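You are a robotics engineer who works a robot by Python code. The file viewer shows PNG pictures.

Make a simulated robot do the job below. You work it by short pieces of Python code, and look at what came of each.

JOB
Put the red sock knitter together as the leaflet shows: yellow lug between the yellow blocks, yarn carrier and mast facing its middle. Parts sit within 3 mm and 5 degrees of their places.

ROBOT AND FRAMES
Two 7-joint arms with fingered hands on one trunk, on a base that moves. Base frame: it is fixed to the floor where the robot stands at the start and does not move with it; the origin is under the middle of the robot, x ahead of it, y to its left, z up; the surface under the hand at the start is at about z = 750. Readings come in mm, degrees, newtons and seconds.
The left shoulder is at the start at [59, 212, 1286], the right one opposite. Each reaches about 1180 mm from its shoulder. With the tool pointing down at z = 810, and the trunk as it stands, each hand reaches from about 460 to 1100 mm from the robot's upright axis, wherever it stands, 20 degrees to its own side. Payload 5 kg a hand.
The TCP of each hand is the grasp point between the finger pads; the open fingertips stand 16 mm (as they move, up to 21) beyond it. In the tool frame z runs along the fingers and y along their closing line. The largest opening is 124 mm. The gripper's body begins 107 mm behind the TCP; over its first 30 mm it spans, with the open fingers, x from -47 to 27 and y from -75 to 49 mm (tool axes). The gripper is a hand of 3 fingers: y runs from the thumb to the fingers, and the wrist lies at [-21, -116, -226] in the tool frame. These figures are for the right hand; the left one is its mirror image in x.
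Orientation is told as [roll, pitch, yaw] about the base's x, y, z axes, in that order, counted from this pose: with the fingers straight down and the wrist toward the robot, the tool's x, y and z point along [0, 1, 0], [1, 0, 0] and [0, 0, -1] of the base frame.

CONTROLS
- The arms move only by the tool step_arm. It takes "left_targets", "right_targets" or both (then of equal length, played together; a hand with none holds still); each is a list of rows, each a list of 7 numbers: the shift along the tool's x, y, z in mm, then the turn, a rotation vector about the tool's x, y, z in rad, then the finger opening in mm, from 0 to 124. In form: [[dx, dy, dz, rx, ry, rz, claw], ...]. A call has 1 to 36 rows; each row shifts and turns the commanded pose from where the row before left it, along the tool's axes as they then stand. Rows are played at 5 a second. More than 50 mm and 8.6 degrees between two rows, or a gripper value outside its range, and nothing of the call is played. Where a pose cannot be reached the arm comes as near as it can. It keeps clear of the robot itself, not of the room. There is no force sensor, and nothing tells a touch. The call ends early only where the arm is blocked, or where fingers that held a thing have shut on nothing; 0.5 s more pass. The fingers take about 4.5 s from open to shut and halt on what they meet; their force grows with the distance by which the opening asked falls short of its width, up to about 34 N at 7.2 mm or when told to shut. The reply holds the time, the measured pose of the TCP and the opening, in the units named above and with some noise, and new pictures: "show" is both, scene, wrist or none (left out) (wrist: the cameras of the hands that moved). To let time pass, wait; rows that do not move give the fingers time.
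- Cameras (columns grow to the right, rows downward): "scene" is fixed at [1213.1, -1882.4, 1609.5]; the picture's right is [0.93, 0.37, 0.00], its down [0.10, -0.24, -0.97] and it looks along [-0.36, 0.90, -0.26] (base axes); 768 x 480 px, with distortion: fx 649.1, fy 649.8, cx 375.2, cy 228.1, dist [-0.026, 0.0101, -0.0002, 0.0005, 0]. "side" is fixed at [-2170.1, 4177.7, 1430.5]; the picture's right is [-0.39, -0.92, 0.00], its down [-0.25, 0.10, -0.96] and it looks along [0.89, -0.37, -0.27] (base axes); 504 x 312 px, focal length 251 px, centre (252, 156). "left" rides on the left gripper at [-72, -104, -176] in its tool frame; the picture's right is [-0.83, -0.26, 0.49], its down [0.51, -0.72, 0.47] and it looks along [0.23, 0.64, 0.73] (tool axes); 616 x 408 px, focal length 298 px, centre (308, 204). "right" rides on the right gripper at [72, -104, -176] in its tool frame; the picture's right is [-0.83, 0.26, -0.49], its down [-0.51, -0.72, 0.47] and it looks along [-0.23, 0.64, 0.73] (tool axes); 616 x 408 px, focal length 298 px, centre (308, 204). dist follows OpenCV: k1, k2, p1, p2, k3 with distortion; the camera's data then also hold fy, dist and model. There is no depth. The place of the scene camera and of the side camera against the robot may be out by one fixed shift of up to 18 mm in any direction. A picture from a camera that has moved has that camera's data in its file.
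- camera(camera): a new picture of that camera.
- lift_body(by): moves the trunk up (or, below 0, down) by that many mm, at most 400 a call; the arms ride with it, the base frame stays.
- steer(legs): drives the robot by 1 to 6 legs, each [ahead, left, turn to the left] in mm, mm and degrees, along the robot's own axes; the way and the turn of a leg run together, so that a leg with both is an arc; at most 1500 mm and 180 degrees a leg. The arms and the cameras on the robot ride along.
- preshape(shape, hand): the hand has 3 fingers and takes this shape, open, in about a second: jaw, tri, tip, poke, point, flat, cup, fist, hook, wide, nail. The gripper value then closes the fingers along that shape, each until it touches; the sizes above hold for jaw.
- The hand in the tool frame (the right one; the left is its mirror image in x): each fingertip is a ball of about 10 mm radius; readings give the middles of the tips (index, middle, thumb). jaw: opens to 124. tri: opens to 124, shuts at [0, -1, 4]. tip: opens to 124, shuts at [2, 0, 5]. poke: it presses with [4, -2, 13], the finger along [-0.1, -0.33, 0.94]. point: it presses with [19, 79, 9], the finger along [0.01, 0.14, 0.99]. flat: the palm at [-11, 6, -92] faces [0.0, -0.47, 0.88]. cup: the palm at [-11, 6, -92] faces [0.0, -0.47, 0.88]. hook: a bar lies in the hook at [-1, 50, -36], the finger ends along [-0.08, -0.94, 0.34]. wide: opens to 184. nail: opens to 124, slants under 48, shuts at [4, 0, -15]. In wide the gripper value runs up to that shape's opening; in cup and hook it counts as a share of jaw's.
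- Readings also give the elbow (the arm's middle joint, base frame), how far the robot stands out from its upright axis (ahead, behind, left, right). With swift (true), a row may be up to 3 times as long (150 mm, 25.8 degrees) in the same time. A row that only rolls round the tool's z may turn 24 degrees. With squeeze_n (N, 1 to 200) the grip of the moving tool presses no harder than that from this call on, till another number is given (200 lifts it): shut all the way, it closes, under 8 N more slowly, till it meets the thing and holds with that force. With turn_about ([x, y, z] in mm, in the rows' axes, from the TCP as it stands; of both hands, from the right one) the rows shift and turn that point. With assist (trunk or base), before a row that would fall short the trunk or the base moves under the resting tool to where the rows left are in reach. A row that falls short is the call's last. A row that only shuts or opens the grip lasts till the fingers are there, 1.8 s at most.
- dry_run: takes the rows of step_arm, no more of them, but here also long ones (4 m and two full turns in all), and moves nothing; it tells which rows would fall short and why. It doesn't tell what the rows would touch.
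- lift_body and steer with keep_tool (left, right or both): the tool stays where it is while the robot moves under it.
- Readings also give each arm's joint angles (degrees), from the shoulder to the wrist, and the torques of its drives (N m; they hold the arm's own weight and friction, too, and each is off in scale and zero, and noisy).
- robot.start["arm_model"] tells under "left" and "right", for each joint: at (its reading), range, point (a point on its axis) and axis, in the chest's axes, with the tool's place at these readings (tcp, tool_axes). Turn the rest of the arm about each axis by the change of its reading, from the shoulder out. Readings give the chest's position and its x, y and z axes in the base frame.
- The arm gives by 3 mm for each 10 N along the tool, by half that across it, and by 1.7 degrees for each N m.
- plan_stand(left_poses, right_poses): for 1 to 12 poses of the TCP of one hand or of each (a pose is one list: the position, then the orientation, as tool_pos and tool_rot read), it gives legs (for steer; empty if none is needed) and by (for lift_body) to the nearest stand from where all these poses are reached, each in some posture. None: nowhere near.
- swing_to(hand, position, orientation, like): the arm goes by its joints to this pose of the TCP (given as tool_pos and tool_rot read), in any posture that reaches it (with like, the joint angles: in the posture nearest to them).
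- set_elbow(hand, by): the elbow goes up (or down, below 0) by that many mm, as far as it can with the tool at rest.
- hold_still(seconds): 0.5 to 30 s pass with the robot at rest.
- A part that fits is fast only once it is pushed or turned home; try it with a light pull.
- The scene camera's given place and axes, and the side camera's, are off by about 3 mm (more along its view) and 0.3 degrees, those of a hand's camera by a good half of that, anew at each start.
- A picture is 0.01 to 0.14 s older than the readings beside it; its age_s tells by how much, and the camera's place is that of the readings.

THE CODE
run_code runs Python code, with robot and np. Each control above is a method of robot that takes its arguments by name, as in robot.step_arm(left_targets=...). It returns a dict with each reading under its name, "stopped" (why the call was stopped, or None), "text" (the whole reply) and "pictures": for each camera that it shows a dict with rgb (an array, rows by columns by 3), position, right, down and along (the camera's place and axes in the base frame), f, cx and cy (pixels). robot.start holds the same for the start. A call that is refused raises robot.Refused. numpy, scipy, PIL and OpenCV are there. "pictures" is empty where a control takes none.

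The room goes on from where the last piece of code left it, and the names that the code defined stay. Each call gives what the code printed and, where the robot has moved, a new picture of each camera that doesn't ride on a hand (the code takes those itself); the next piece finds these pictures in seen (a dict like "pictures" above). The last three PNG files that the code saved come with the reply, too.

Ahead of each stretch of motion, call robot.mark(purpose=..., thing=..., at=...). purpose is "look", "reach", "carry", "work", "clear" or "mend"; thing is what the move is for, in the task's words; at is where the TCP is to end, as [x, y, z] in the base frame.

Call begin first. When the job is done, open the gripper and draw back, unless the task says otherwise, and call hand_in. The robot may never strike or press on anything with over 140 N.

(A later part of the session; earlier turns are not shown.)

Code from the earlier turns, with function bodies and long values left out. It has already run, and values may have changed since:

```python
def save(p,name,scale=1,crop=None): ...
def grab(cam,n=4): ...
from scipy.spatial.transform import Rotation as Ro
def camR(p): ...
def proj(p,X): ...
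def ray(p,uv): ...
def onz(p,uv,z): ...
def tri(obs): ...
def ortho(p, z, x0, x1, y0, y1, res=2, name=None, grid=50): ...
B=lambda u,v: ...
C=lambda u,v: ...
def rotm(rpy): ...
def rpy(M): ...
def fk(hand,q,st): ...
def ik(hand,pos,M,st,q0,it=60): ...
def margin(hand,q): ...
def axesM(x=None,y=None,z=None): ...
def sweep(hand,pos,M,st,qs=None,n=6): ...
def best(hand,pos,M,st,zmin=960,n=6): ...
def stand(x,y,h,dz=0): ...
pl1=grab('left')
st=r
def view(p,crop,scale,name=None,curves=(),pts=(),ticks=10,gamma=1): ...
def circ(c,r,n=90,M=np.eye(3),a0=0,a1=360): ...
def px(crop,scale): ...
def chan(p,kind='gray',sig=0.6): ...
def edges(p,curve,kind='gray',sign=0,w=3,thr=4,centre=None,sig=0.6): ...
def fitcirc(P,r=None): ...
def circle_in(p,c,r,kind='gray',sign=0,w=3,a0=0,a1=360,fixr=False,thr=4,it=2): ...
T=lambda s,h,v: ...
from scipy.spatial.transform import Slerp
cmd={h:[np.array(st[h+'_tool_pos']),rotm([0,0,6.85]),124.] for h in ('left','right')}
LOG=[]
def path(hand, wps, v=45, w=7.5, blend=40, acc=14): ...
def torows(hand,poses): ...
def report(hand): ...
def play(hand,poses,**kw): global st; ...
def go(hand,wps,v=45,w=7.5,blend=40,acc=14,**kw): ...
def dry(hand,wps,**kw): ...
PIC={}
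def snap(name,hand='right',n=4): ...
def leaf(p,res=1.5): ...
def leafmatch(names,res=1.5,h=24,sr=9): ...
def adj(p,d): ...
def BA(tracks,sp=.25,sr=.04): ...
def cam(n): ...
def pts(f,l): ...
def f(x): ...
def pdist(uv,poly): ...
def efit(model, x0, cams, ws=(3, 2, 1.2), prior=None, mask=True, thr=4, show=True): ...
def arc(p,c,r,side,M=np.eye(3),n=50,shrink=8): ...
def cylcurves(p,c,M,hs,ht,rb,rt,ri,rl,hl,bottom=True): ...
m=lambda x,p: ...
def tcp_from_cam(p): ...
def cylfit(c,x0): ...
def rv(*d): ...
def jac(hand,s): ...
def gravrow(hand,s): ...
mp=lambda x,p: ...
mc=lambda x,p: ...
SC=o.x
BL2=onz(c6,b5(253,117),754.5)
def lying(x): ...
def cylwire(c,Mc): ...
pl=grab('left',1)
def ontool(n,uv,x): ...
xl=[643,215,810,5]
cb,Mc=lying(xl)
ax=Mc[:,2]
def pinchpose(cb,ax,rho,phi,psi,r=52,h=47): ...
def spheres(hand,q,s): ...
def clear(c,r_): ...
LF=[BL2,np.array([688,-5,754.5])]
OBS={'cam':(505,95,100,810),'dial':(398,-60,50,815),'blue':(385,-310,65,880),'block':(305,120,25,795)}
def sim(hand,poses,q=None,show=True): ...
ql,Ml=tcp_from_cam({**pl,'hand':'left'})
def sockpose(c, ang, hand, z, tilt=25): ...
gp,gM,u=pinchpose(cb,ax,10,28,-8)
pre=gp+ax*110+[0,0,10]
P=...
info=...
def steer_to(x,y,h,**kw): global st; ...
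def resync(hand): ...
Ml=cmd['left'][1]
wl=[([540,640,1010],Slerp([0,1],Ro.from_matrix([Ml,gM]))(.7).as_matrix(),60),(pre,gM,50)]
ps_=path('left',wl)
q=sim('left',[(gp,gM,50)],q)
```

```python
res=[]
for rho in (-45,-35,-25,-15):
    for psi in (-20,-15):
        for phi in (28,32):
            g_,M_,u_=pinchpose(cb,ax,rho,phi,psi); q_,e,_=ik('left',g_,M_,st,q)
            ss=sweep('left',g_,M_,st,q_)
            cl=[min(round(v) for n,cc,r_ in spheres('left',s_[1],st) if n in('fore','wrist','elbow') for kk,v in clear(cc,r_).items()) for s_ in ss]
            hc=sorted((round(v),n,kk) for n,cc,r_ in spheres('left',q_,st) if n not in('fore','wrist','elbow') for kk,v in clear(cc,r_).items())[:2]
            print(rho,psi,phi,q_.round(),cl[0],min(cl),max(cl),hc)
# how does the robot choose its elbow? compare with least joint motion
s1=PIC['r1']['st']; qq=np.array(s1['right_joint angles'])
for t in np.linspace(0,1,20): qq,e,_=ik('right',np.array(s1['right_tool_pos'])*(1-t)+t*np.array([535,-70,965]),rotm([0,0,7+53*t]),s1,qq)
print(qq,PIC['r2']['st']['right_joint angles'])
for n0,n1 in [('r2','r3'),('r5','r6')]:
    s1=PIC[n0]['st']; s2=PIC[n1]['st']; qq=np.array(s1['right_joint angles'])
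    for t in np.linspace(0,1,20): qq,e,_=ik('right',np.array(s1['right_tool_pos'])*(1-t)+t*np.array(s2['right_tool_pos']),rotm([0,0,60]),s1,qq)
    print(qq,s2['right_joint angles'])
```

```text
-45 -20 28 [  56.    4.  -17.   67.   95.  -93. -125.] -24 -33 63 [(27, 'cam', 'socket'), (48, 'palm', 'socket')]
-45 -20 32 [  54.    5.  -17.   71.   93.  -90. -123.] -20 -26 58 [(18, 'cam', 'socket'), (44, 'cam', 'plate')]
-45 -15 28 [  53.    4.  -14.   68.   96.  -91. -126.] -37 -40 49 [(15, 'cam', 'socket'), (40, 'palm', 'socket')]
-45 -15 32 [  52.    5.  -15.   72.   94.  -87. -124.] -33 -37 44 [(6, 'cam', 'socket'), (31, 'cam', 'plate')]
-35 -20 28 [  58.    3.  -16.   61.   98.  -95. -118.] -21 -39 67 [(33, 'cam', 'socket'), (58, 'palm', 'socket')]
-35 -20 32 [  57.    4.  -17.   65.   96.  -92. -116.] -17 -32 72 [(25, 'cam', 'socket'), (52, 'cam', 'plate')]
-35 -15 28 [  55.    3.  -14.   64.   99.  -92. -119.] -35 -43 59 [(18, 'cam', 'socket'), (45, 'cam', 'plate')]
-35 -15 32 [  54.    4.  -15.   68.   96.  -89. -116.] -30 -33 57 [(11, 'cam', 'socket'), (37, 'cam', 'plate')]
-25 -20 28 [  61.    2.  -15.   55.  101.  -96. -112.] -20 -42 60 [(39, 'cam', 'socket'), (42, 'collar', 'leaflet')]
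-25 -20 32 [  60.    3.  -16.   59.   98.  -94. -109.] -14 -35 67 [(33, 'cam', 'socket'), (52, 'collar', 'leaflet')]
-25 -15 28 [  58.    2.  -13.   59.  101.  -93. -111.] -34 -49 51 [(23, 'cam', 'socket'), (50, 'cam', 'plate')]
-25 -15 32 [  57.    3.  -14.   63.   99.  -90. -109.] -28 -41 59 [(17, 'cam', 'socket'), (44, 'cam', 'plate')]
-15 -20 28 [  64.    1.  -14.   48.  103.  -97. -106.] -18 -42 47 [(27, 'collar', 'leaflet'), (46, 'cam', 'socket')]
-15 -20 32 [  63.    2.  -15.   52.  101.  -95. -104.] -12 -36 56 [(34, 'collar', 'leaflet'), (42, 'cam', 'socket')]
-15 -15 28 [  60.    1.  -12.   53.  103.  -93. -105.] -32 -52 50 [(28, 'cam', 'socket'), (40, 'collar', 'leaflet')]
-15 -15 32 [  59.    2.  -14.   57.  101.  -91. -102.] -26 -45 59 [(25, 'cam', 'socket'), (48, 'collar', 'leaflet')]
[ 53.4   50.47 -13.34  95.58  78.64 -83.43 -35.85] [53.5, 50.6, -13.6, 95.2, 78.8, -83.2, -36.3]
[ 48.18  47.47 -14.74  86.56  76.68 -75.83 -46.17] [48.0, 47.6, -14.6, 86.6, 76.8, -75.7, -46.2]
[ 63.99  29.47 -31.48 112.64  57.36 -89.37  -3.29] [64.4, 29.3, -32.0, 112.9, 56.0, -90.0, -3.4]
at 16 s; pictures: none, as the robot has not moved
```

```python
gp,gM,u=pinchpose(cb,ax,-20,26,-15); pre=gp+ax*115+[0,0,8]
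def elbow_opts(hand): 
    q0=np.array(st[hand+'_joint angles']); p,M,pts,_=fk(hand,q0,st); return sorted([(s_[2][2]-pts[3][2],s_[1]) for s_ in sweep(hand,p,M,st,q0)],key=lambda a:a[1][2],reverse=True)
wl=[([570,640,1010],Slerp([0,1],Ro.from_matrix([Ml,gM]))(.7).as_matrix(),60),(pre,gM,50)]
for dz,q0 in elbow_opts('left')[::2]:
    print('dz',round(dz),q0); q=sim('left',path('left',wl+[(gp,gM,50)]),q0)
```

```text
dz 246 [-63.33  69.9   89.98 124.    81.15 -58.05  16.48]
row 9 ik err 0.15362932990890016
row 10 ik err 0.3318704535961506
row 11 ik err 0.47618595986954365
row 12 ik err 0.6057348257323818
row 13 ik err 0.7332311024341278
row 14 ik err 0.8489258281690683
row 15 ik err 0.9497045573744687
row 16 ik err 1.0358013536835082
row 17 ik err 1.1090160631854067
row 18 ik err 1.171497135643324
row 19 ik err 1.2238046578289035
row 20 ik err 1.2679292288154576
row 21 ik err 1.2976527340812285
row 22 ik err 1.3185223787174016
q [ -66.    147.     87.9    74.55  164.    -58.29 -137.04] margin 0 elbow [ 353.06  795.39 1292.72] wrist [ 709.09  531.67 1285.16]
   {}
dz 195 [-44.83  69.13  76.65 124.    78.67 -64.9   15.09]
row 9 ik err 0.1536293299088708
row 10 ik err 0.3318704535961485
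row 11 ik err 0.47618595986954176
row 12 ik err 0.6057348257323812
row 13 ik err 0.733231102434128
row 14 ik err 0.8489258281690675
row 15 ik err 0.9497045573744687
row 16 ik err 1.0358013536835093
row 17 ik err 1.1090160631854076
row 18 ik err 1.171497135643324
row 19 ik err 1.2238046578289035
row 20 ik err 1.2679292288154576
row 21 ik err 1.2976527340812285
row 22 ik err 1.3185223787174016
q [ -66.    147.     87.9    74.55  164.    -58.29 -137.04] margin 0 elbow [ 353.06  795.39 1292.72] wrist [ 709.09  531.67 1285.16]
   {}
dz 139 [-26.41  66.64  64.11 124.    75.8  -72.57  13.23]
q [  64.45   12.52  -38.48   54.24  128.84  -82.08 -115.09] margin 33 elbow [267.8  646.09 951.42] wrist [682.65 505.88 883.57]
   {('tips', 'socket'): (33, 17), ('palm', 'socket'): (45, 19), ('fore', 'plate'): (4, 22), ('cam', 'socket'): (27, 22), ('fore', 'socket'): (20, 22), ('collar', 'leaflet'): (43, 22)}
dz 73 [ -8.4   61.86  53.5  124.    72.   -81.97  10.45]
q [  61.16    7.28  -25.25   54.24  116.11  -87.69 -111.51] margin 27 elbow [254.55 609.59 931.85] wrist [682.65 505.88 883.57]
   {('tips', 'socket'): (33, 17), ('palm', 'socket'): (45, 19), ('fore', 'plate'): (-19, 22), ('fore', 'socket'): (5, 22), ('cam', 'socket'): (27, 22), ('collar', 'leaflet'): (43, 22)}
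dz 0 [  8.3  54.4  46.4 124.   66.6 -93.5   6.1]
q [  59.36    2.27  -14.15   54.24  105.4   -93.07 -109.48] margin 22 elbow [246.51 574.25 921.84] wrist [682.65 505.89 883.57]
   {('tips', 'socket'): (33, 17), ('fore', 'plate'): (-34, 22), ('palm', 'socket'): (45, 19), ('fore', 'socket'): (-10, 22), ('cam', 'socket'): (27, 22), ('collar', 'leaflet'): (43, 22)}
dz -66 [  22.77   44.97   43.54  124.     59.04 -106.15   -0.47]
q [  58.56   -2.87   -3.46   54.24   95.01  -98.6  -108.48] margin 16 elbow [242.09 537.91 918.7 ] wrist [682.64 505.89 883.56]
   {('tips', 'socket'): (33, 17), ('fore', 'plate'): (-39, 21), ('palm', 'socket'): (45, 19), ('fore', 'socket'): (-24, 22), ('cam', 'socket'): (27, 22), ('elbow', 'plate'): (37, 22), ('collar', 'leaflet'): (43, 22)}
at 16 s; pictures: none, as the robot has not moved
```

```python
def pad(poses,n):
    if len(poses)>=n: return poses
    return poses+[poses[-1]]*(n-len(poses))
def play2(pl_,pr_,**kw):
    global st
    n=max(len(pl_),len(pr_)); pl_=pad(pl_,n); pr_=pad(pr_,n); a=dict(left_targets=torows('left',pl_),right_targets=torows('right',pr_))
    d=robot.dry_run(**a)
    if 'every row is in reach' not in d['text']: raise RuntimeError(d['text'])
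    r=robot.step_arm(**a,**kw); st=r; LOG.append(r); cmd['left']=list(pl_[-1]); cmd['right']=list(pr_[-1])
    if r['stopped'] or 'short' in r['text']: print(r['text'])
    report('left'); report('right')
hov=gp+ax*150+[0,0,55]
wl=[([560,660,1020],Slerp([0,1],Ro.from_matrix([Ml,gM]))(.65).as_matrix(),60),(hov,gM,48)]
pl_=path('left',wl); sim('left',pl_)
pr_=path('right',[([530,110,1010],rotm([0,0,65]),60)],v=14,w=2,acc=5); sim('right',pr_)
robot.mark(purpose='mend',thing='needle cylinder',at=gp.tolist())
play2(pl_,pr_)
snap('l2','left'); snap('r7'); cl=cam('l2'); cr=cam('r7'); cv=cylwire(*lying(xl))
view(cl,(0,0,616,408),2.4,'a.png',cv,ticks=50); view(cr,(0,0,616,408),2.4,'b.png',cv,ticks=50)
```

```text
q [  57.21   12.44   -8.95   63.89  112.01  -99.95 -101.29] margin 15 elbow [227.04 661.57 918.95] wrist [669.67 655.34 938.46]
   {}
q [ 56.93  44.62 -18.57 110.5   78.05 -89.45 -26.6 ] margin 26 elbow [ 161.9  -187.8  1016.67] wrist [ 500.31   -3.95 1235.55]
   {}
left t 20.5 stopped None pos [607.7 410.6 912.3] err [-0.41  0.9  -1.56] rot [33.8, -53.6, -129.2] roterr [ 0.11 -0.01  0.07] w 49.1
   tips [[-8.7, 33.9, 5.3], [15.0, 32.6, 4.7], [-0.3, -35.0, 2.5]] q [57.4, 12.8, -9.5, 63.4, 112.5, -99.7, -101.7] elbow [228.7, 664.6, 921.1] tau [38.94, 2.96, 7.71, 13.45, 1.8, 0.54, 0.31]
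right t 20.5 stopped None pos [ 529.   108.7 1010.1] err [-1.  -1.3  0.1] rot [-0.3, 0.0, 64.7] roterr [-0.13 -0.27 -0.3 ] w 59.4
   tips [[9.1, 39.7, 4.3], [-15.2, 40.6, 4.9], [-0.2, -40.9, 2.8]] q [56.8, 44.9, -18.6, 110.7, 77.8, -89.2, -26.6] elbow [159.7, -191.5, 1017.4] tau [42.65, 14.11, 11.9, 11.1, 0.86, 1.02, 0.12]
at 20 s; pictures: scene, side, a.png, b.png
```

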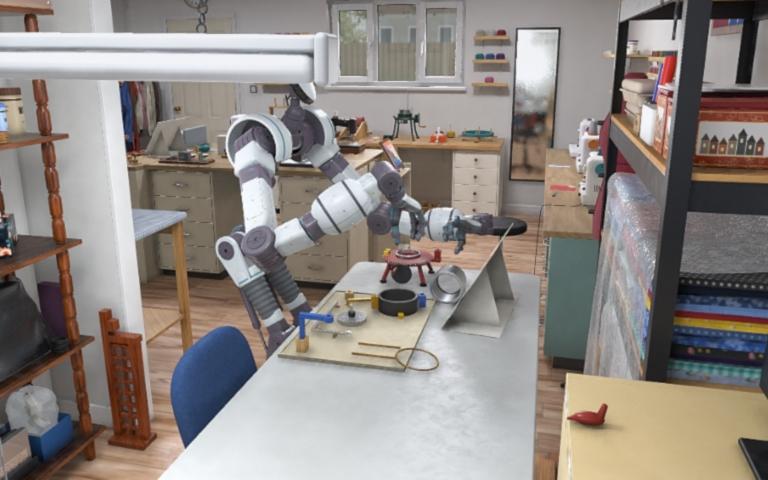

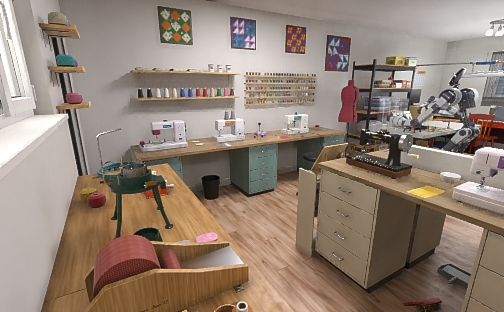

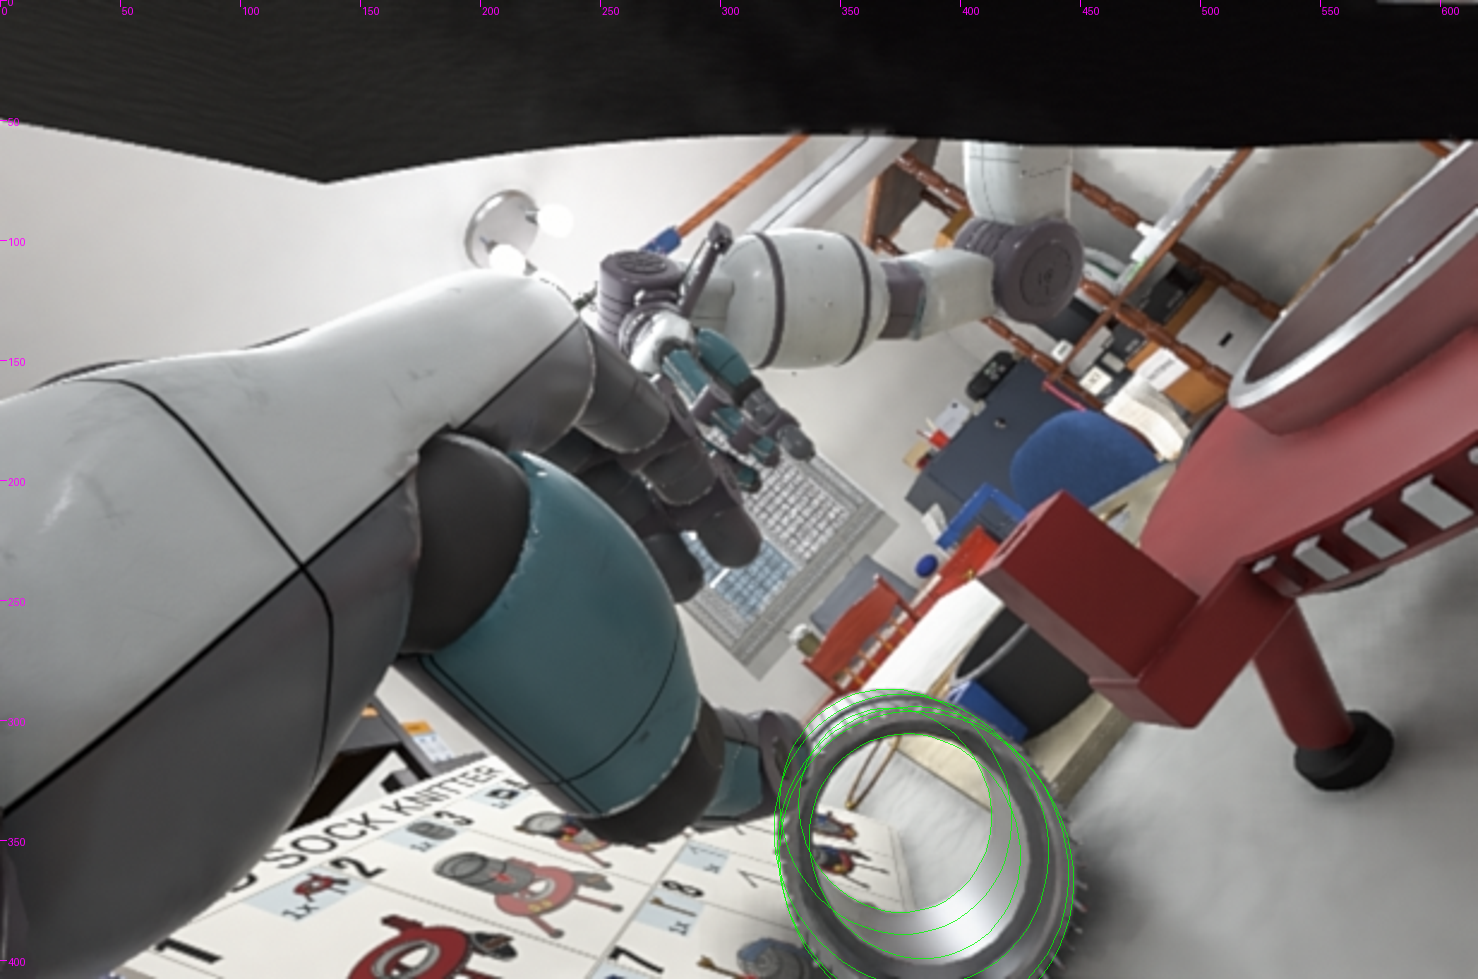

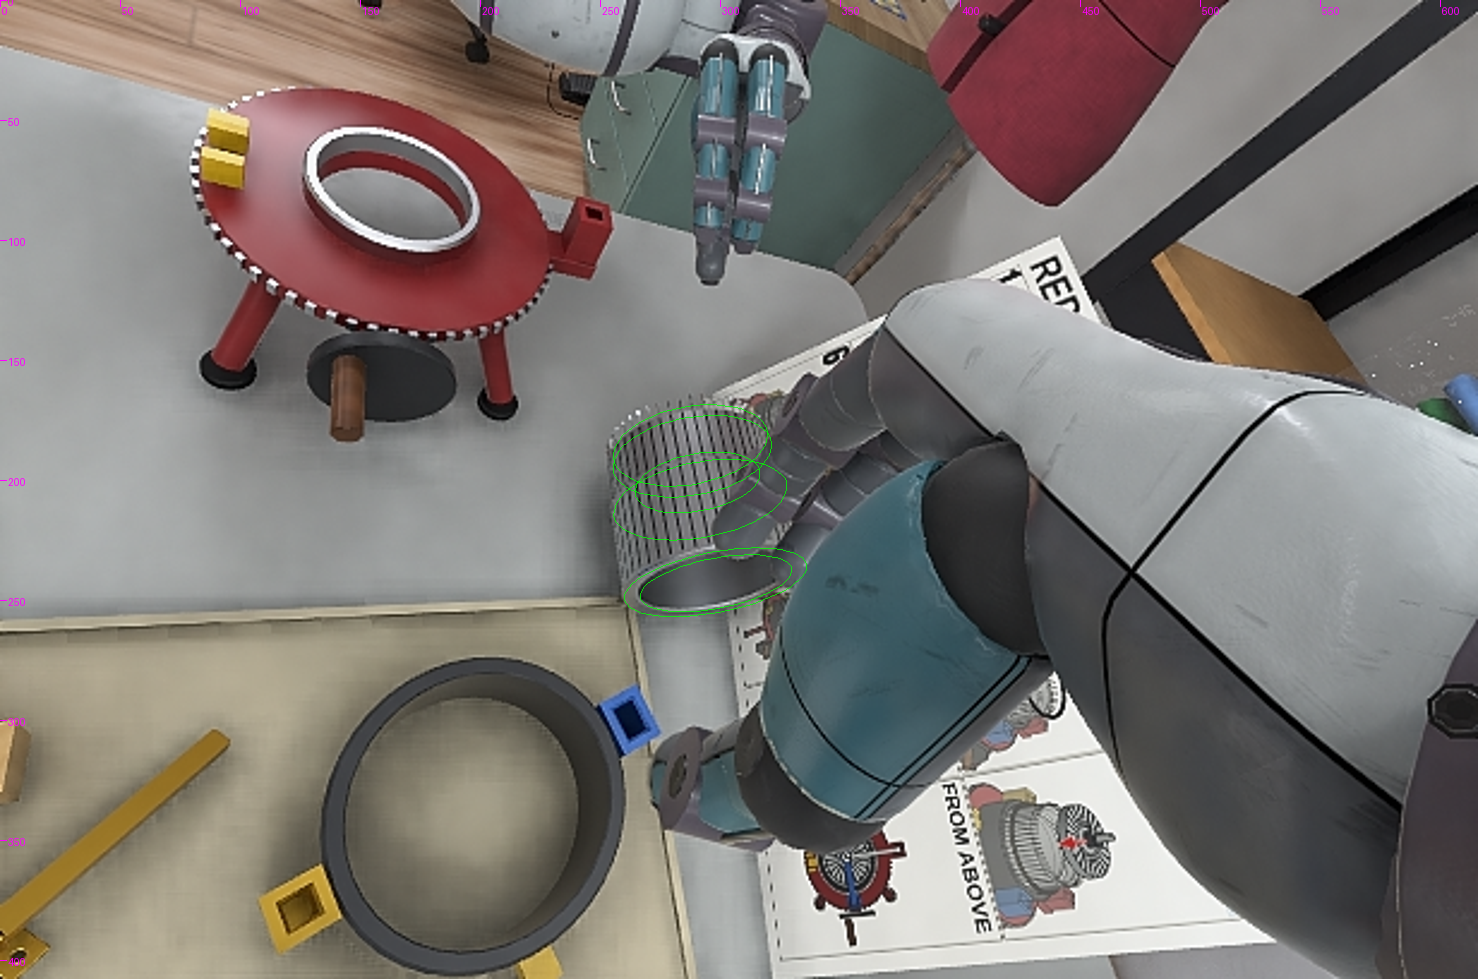

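```python
sc=adj(grab('scene',6),SC)
view(cl,(290,270,470,408),8,'a.png',cv); view(cr,(235,150,350,375),6,'b.png'); view(cl,(235,80,370,215),9,'c.png',pts=[cr['position']]+list(T(st,'right',st['right_fingertips'])))
```

```text
at 20 s; pictures: a.png, b.png, c.png
```

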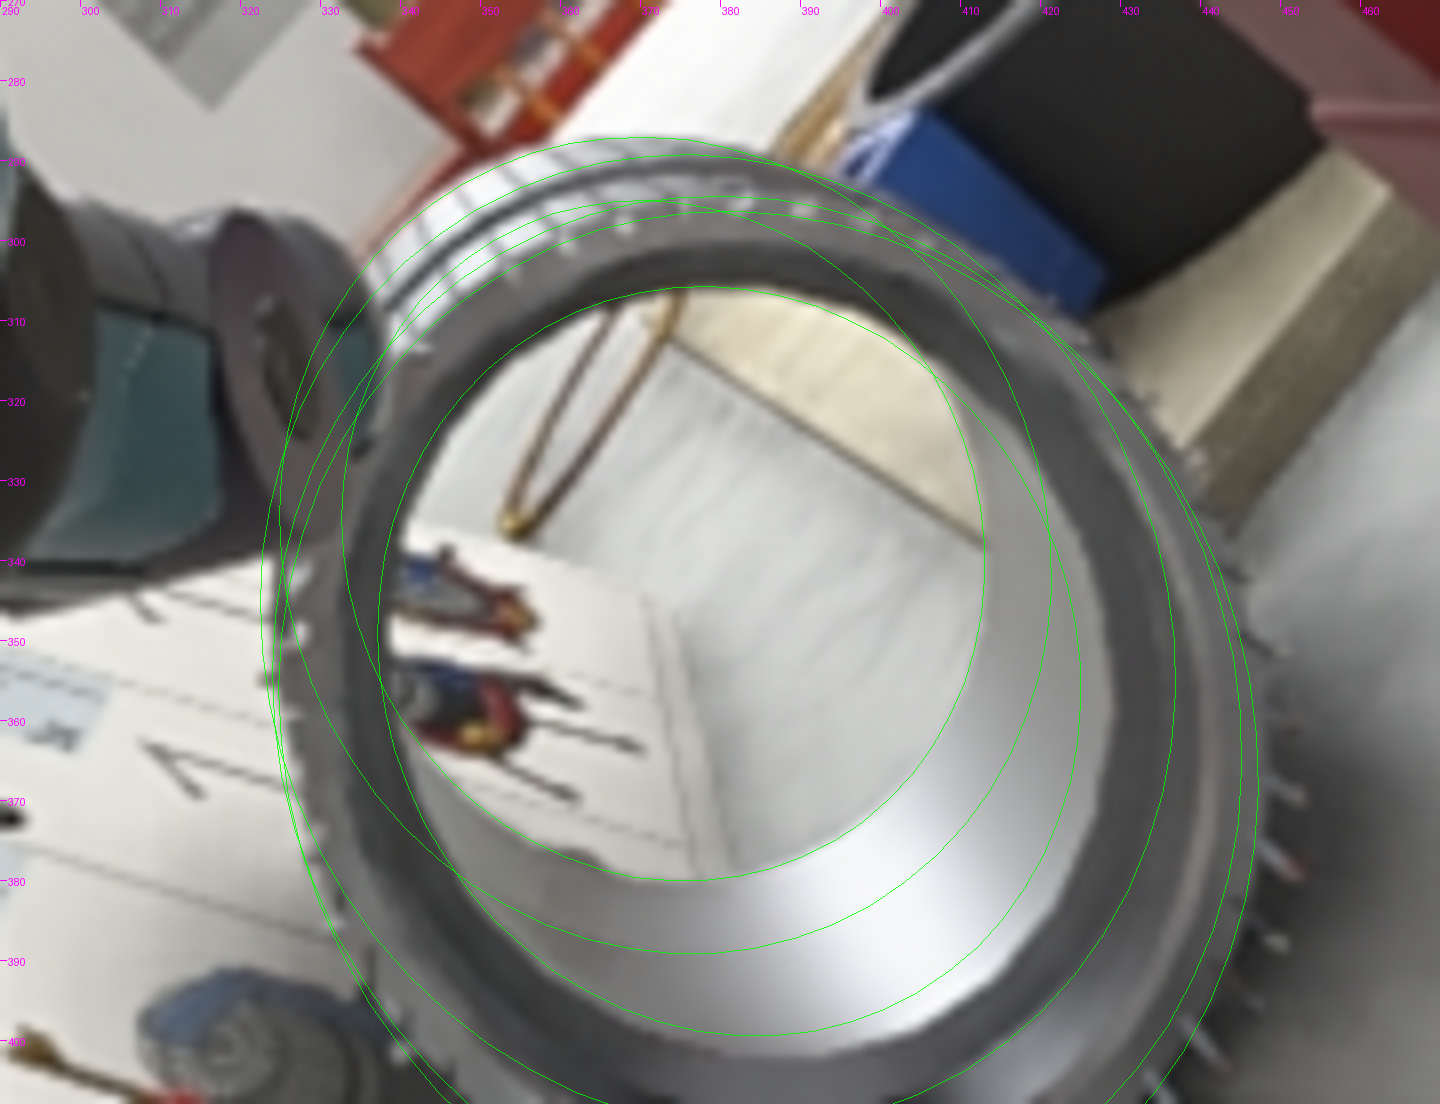

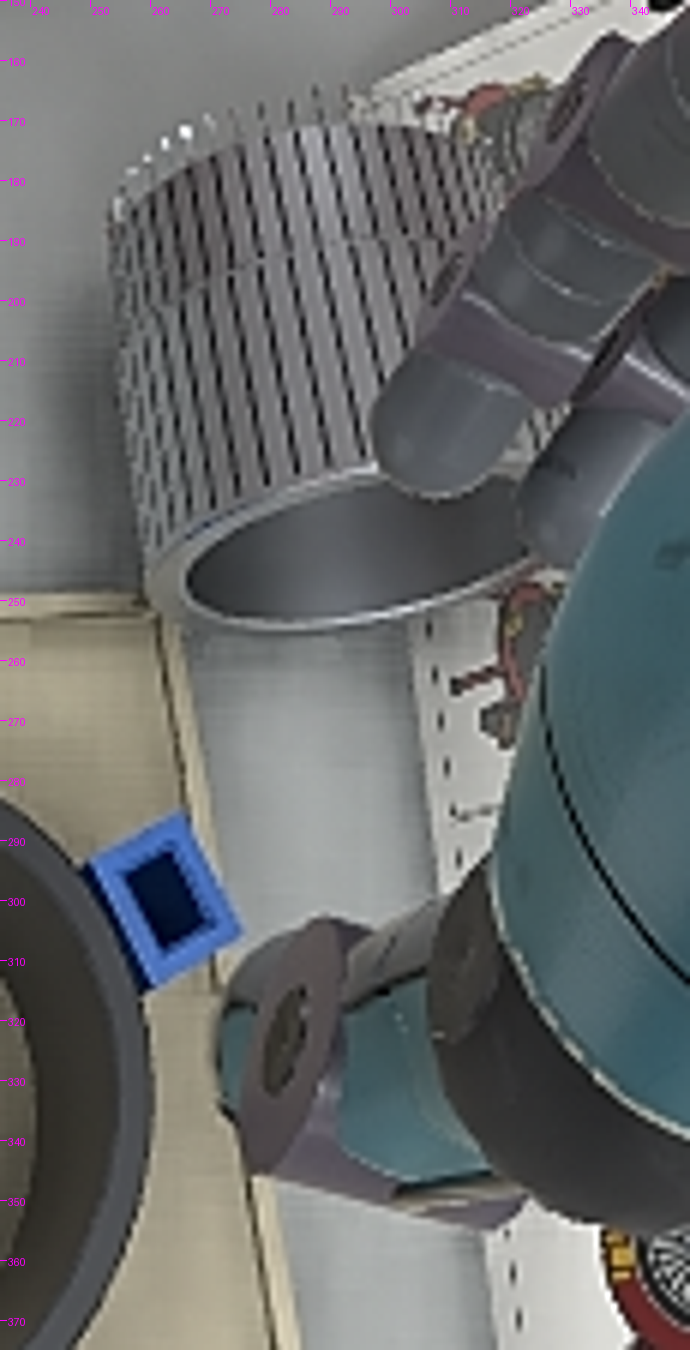

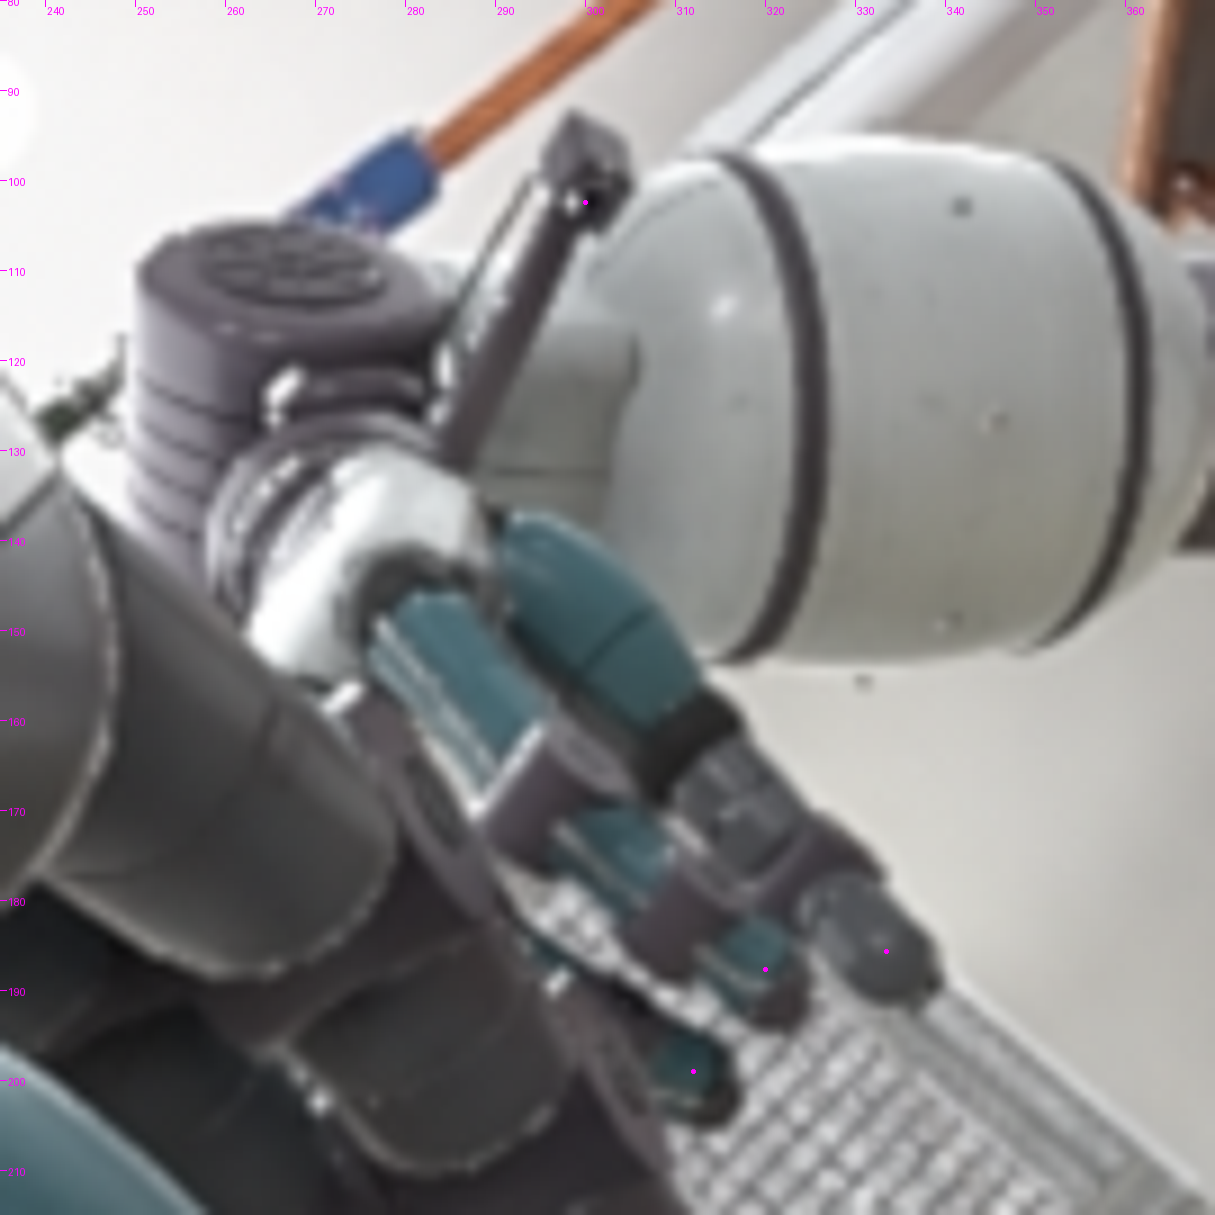

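```python
def ml(x,p):
    c,Mc=lying(x); a_=Mc[:,2]
    if p['hand']=='left': return [(arc(p,c+x[4]*a_,44,'all',Mc),'gray',-1,c+77*a_),(circ(c,x[5],40,Mc,-130,-20),'gray',0,c)]
    return [(arc(p,c,x[5],'all',Mc),'gray',1,c),(circ(c+95.5*a_,56.8,40,Mc,30,110),'gray',1,c+95*a_)]
xl2=efit(ml,[641,218,809,6,78,50.5],[cl,cr],ws=(4,3,2,1.2),prior=np.array([5,5,3,3,2,1]))
view(cl,(290,270,470,408),6,'a.png',[m_[0] for m_ in ml(xl2,cl)]); view(cr,(235,150,350,270),8,'b.png',[m_[0] for m_ in ml(xl2,cr)])
print('left w49 IP',ontool('l2',(325.6,315.6),-12),'MCP',ontool('l2',(294,312),-14.5))
print('right w59 IP',ontool('r7',(235+284/6,150+1042/6),12),'MCP',ontool('r7',(235+465/6,150+960/6),14.5),'index PIP',ontool('r7',(235+567/6,150+110/6),24),'DIP',ontool('r7',(235+449/6,150+280/6),21))
cb,Mc=lying(xl2); ax=Mc[:,2]; gp,gM,u=pinchpose(cb,ax,-20,26,-15); pre=gp+ax*85
for dz,q0 in elbow_opts('left'):
    if dz>30 and q0[2]<-20: print('dz',round(dz),q0); q=sim('left',path('left',[(pre,gM,50),(gp,gM,50)]),q0)
```

```text
fit [641.47 217.92 809.74   5.08  80.4   48.91] +- [0.1  0.1  0.15 0.08 0.42 0.15]
    [(71, 0.11, 0.22), (38, 0.09, 0.18)]
    [(67, 0.22, 0.22), (29, 0.38, 0.47)]
left w49 IP [-12.   -48.82 -26.66] MCP [-14.5  -56.13 -65.57]
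right w59 IP [ 12.   -51.53 -20.  ] MCP [ 14.5  -53.05 -57.61] index PIP [ 24.    48.26 -45.47] DIP [ 21.    43.21 -15.85]
dz 41 [  62.11   24.46  -32.54   63.41  132.9   -88.34 -108.98]
q [  63.83   12.32  -37.17   54.43  127.75  -82.61 -114.83] margin 32 elbow [264.29 644.99 949.87] wrist [680.73 508.87 883.27]
   {('palm', 'socket'): (41, 3), ('fore', 'plate'): (3, 6), ('cam', 'socket'): (27, 6), ('fore', 'socket'): (22, 6)}
dz 60 [  64.73   27.64  -40.46   63.41  139.65  -85.39 -112.08]
q [  66.13   14.89  -44.67   54.43  134.94  -79.85 -117.28] margin 29 elbow [272.98 662.72 963.62] wrist [680.73 508.87 883.27]
   {('palm', 'socket'): (41, 3), ('fore', 'plate'): (12, 6), ('cam', 'socket'): (27, 6), ('fore', 'socket'): (30, 6)}
dz 80 [  67.8    30.38  -48.49   63.41  146.34  -82.9  -115.39]
q [  68.72   17.11  -52.2    54.43  142.16  -77.47 -120.04] margin 22 elbow [282.4  677.82 979.07] wrist [680.73 508.87 883.27]
   {('palm', 'socket'): (41, 3), ('fore', 'plate'): (22, 6), ('cam', 'socket'): (27, 6), ('fore', 'socket'): (37, 6)}
dz 102 [  71.25   32.63  -56.63   63.41  152.99  -80.88 -118.88]
q [  71.57   18.93  -59.77   54.43  149.41  -75.48 -123.04] margin 15 elbow [292.35 690.18 995.86] wrist [680.73 508.88 883.27]
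   {('palm', 'socket'): (41, 3), ('cam', 'socket'): (27, 6), ('fore', 'plate'): (31, 6), ('fore', 'socket'): (44, 6)}
dz 124 [  75.01   34.39  -64.85   63.41  159.57  -79.32 -122.49]
q [  74.62   20.36  -67.36   54.43  156.69  -73.91 -126.24] margin 7 elbow [ 302.65  699.77 1013.67] wrist [680.73 508.88 883.26]
   {('palm', 'socket'): (41, 3), ('cam', 'socket'): (27, 6), ('fore', 'plate'): (39, 6)}
at 20 s; pictures: a.png, b.png
```

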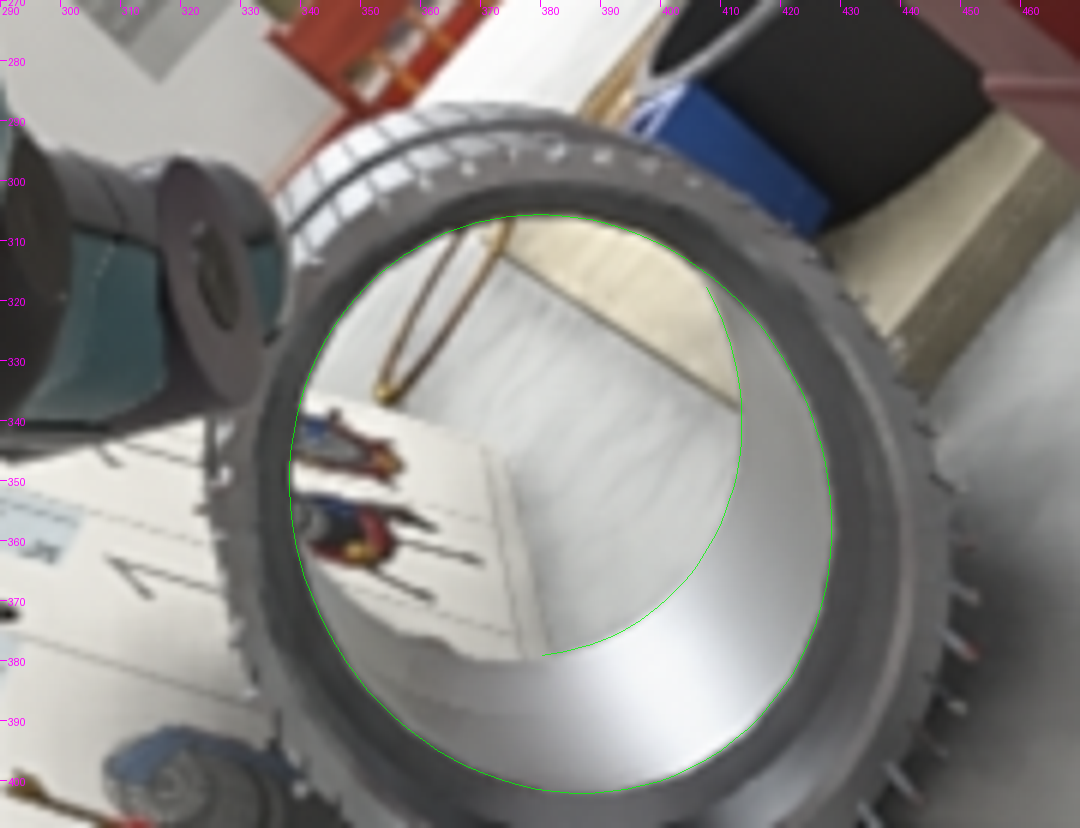

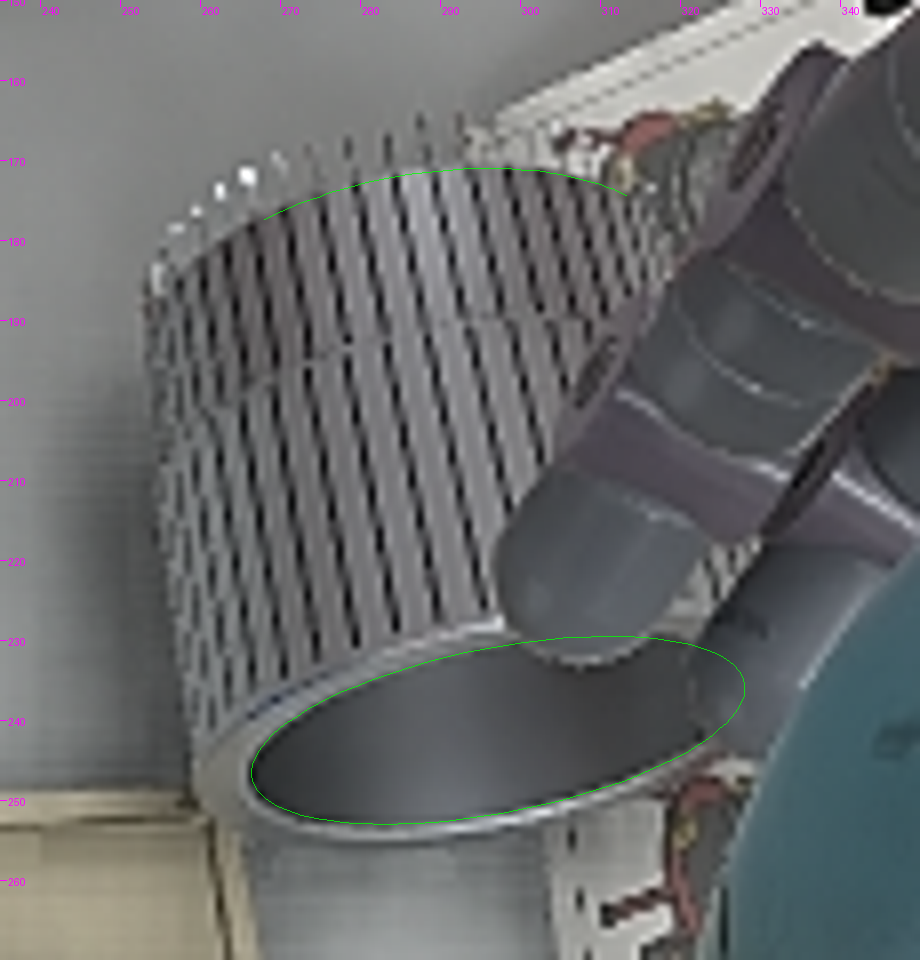

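```python
gp,gM,u=pinchpose(cb,ax,-20,25,-15,r=54,h=46); pre=gp+ax*85
robot.mark(purpose='mend',thing='needle cylinder',at=gp.tolist())
st=robot.set_elbow(hand='left',by=110); report('left')
wl=[(pre,gM,48),(gp,gM,44)]
q=sim('left',path('left',wl,v=25,acc=8,blend=25))
assert q[4]>143
go('left',wl,v=25,acc=8,blend=25)
snap('l3','left'); snap('r8'); cl=cam('l3'); cr=cam('r8'); sc=adj(grab('scene',6),SC); cv=cylwire(*lying(xl2))
print(tcp_from_cam(PIC['l3'])[0]-gp)
view(cl,(0,0,616,408),2,'a.png',cv,ticks=50); view(cr,(60,0,400,270),4,'b.png',ticks=50); view(sc,(370,200,520,320),8,'c.png',ticks=50)
```

```text
left t 22.5 stopped None pos [607.8 410.6 912.6] err [-0.31  0.9  -1.26] rot [33.8, -53.6, -129.0] roterr [ 0.11 -0.    0.27] w 49.1
   tips [[-8.7, 33.9, 5.3], [15.0, 32.6, 4.7], [-0.3, -35.0, 2.5]] q [72.8, 33.5, -60.0, 63.6, 155.7, -80.0, -120.2] elbow [262.0, 804.0, 1030.1] tau [39.53, 6.11, 17.03, 7.11, 1.94, -0.33, 0.29]
q [  72.71   19.19  -62.62   53.8   152.96  -75.67 -124.68] margin 11 elbow [ 296.94  691.24 1002.16] wrist [681.66 507.83 880.95]
   {('palm', 'socket'): (41, 4), ('cam', 'socket'): (27, 8), ('fore', 'plate'): (33, 8), ('collar', 'leaflet'): (44, 8), ('fore', 'socket'): (45, 8)}
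left t 24.7 stopped None pos [620.7 263.7 859.4] err [ 1.7   1.6  -1.09] rot [34.4, -54.0, -129.8] roterr [ 0.5 -0.2  0.2] w 43.3
   tips [[-7.9, 31.9, 4.5], [15.4, 31.3, 5.2], [-0.2, -32.9, 3.7]] q [68.2, 16.2, -49.9, 53.5, 140.4, -78.9, -119.7] elbow [279.1, 669.7, 971.9] tau [42.9, -1.75, 13.68, 9.92, 1.91, -0.3, 0.25]
[ 1.54  1.17 -2.33]
at 25 s; pictures: scene, side, a.png, b.png, c.png
```

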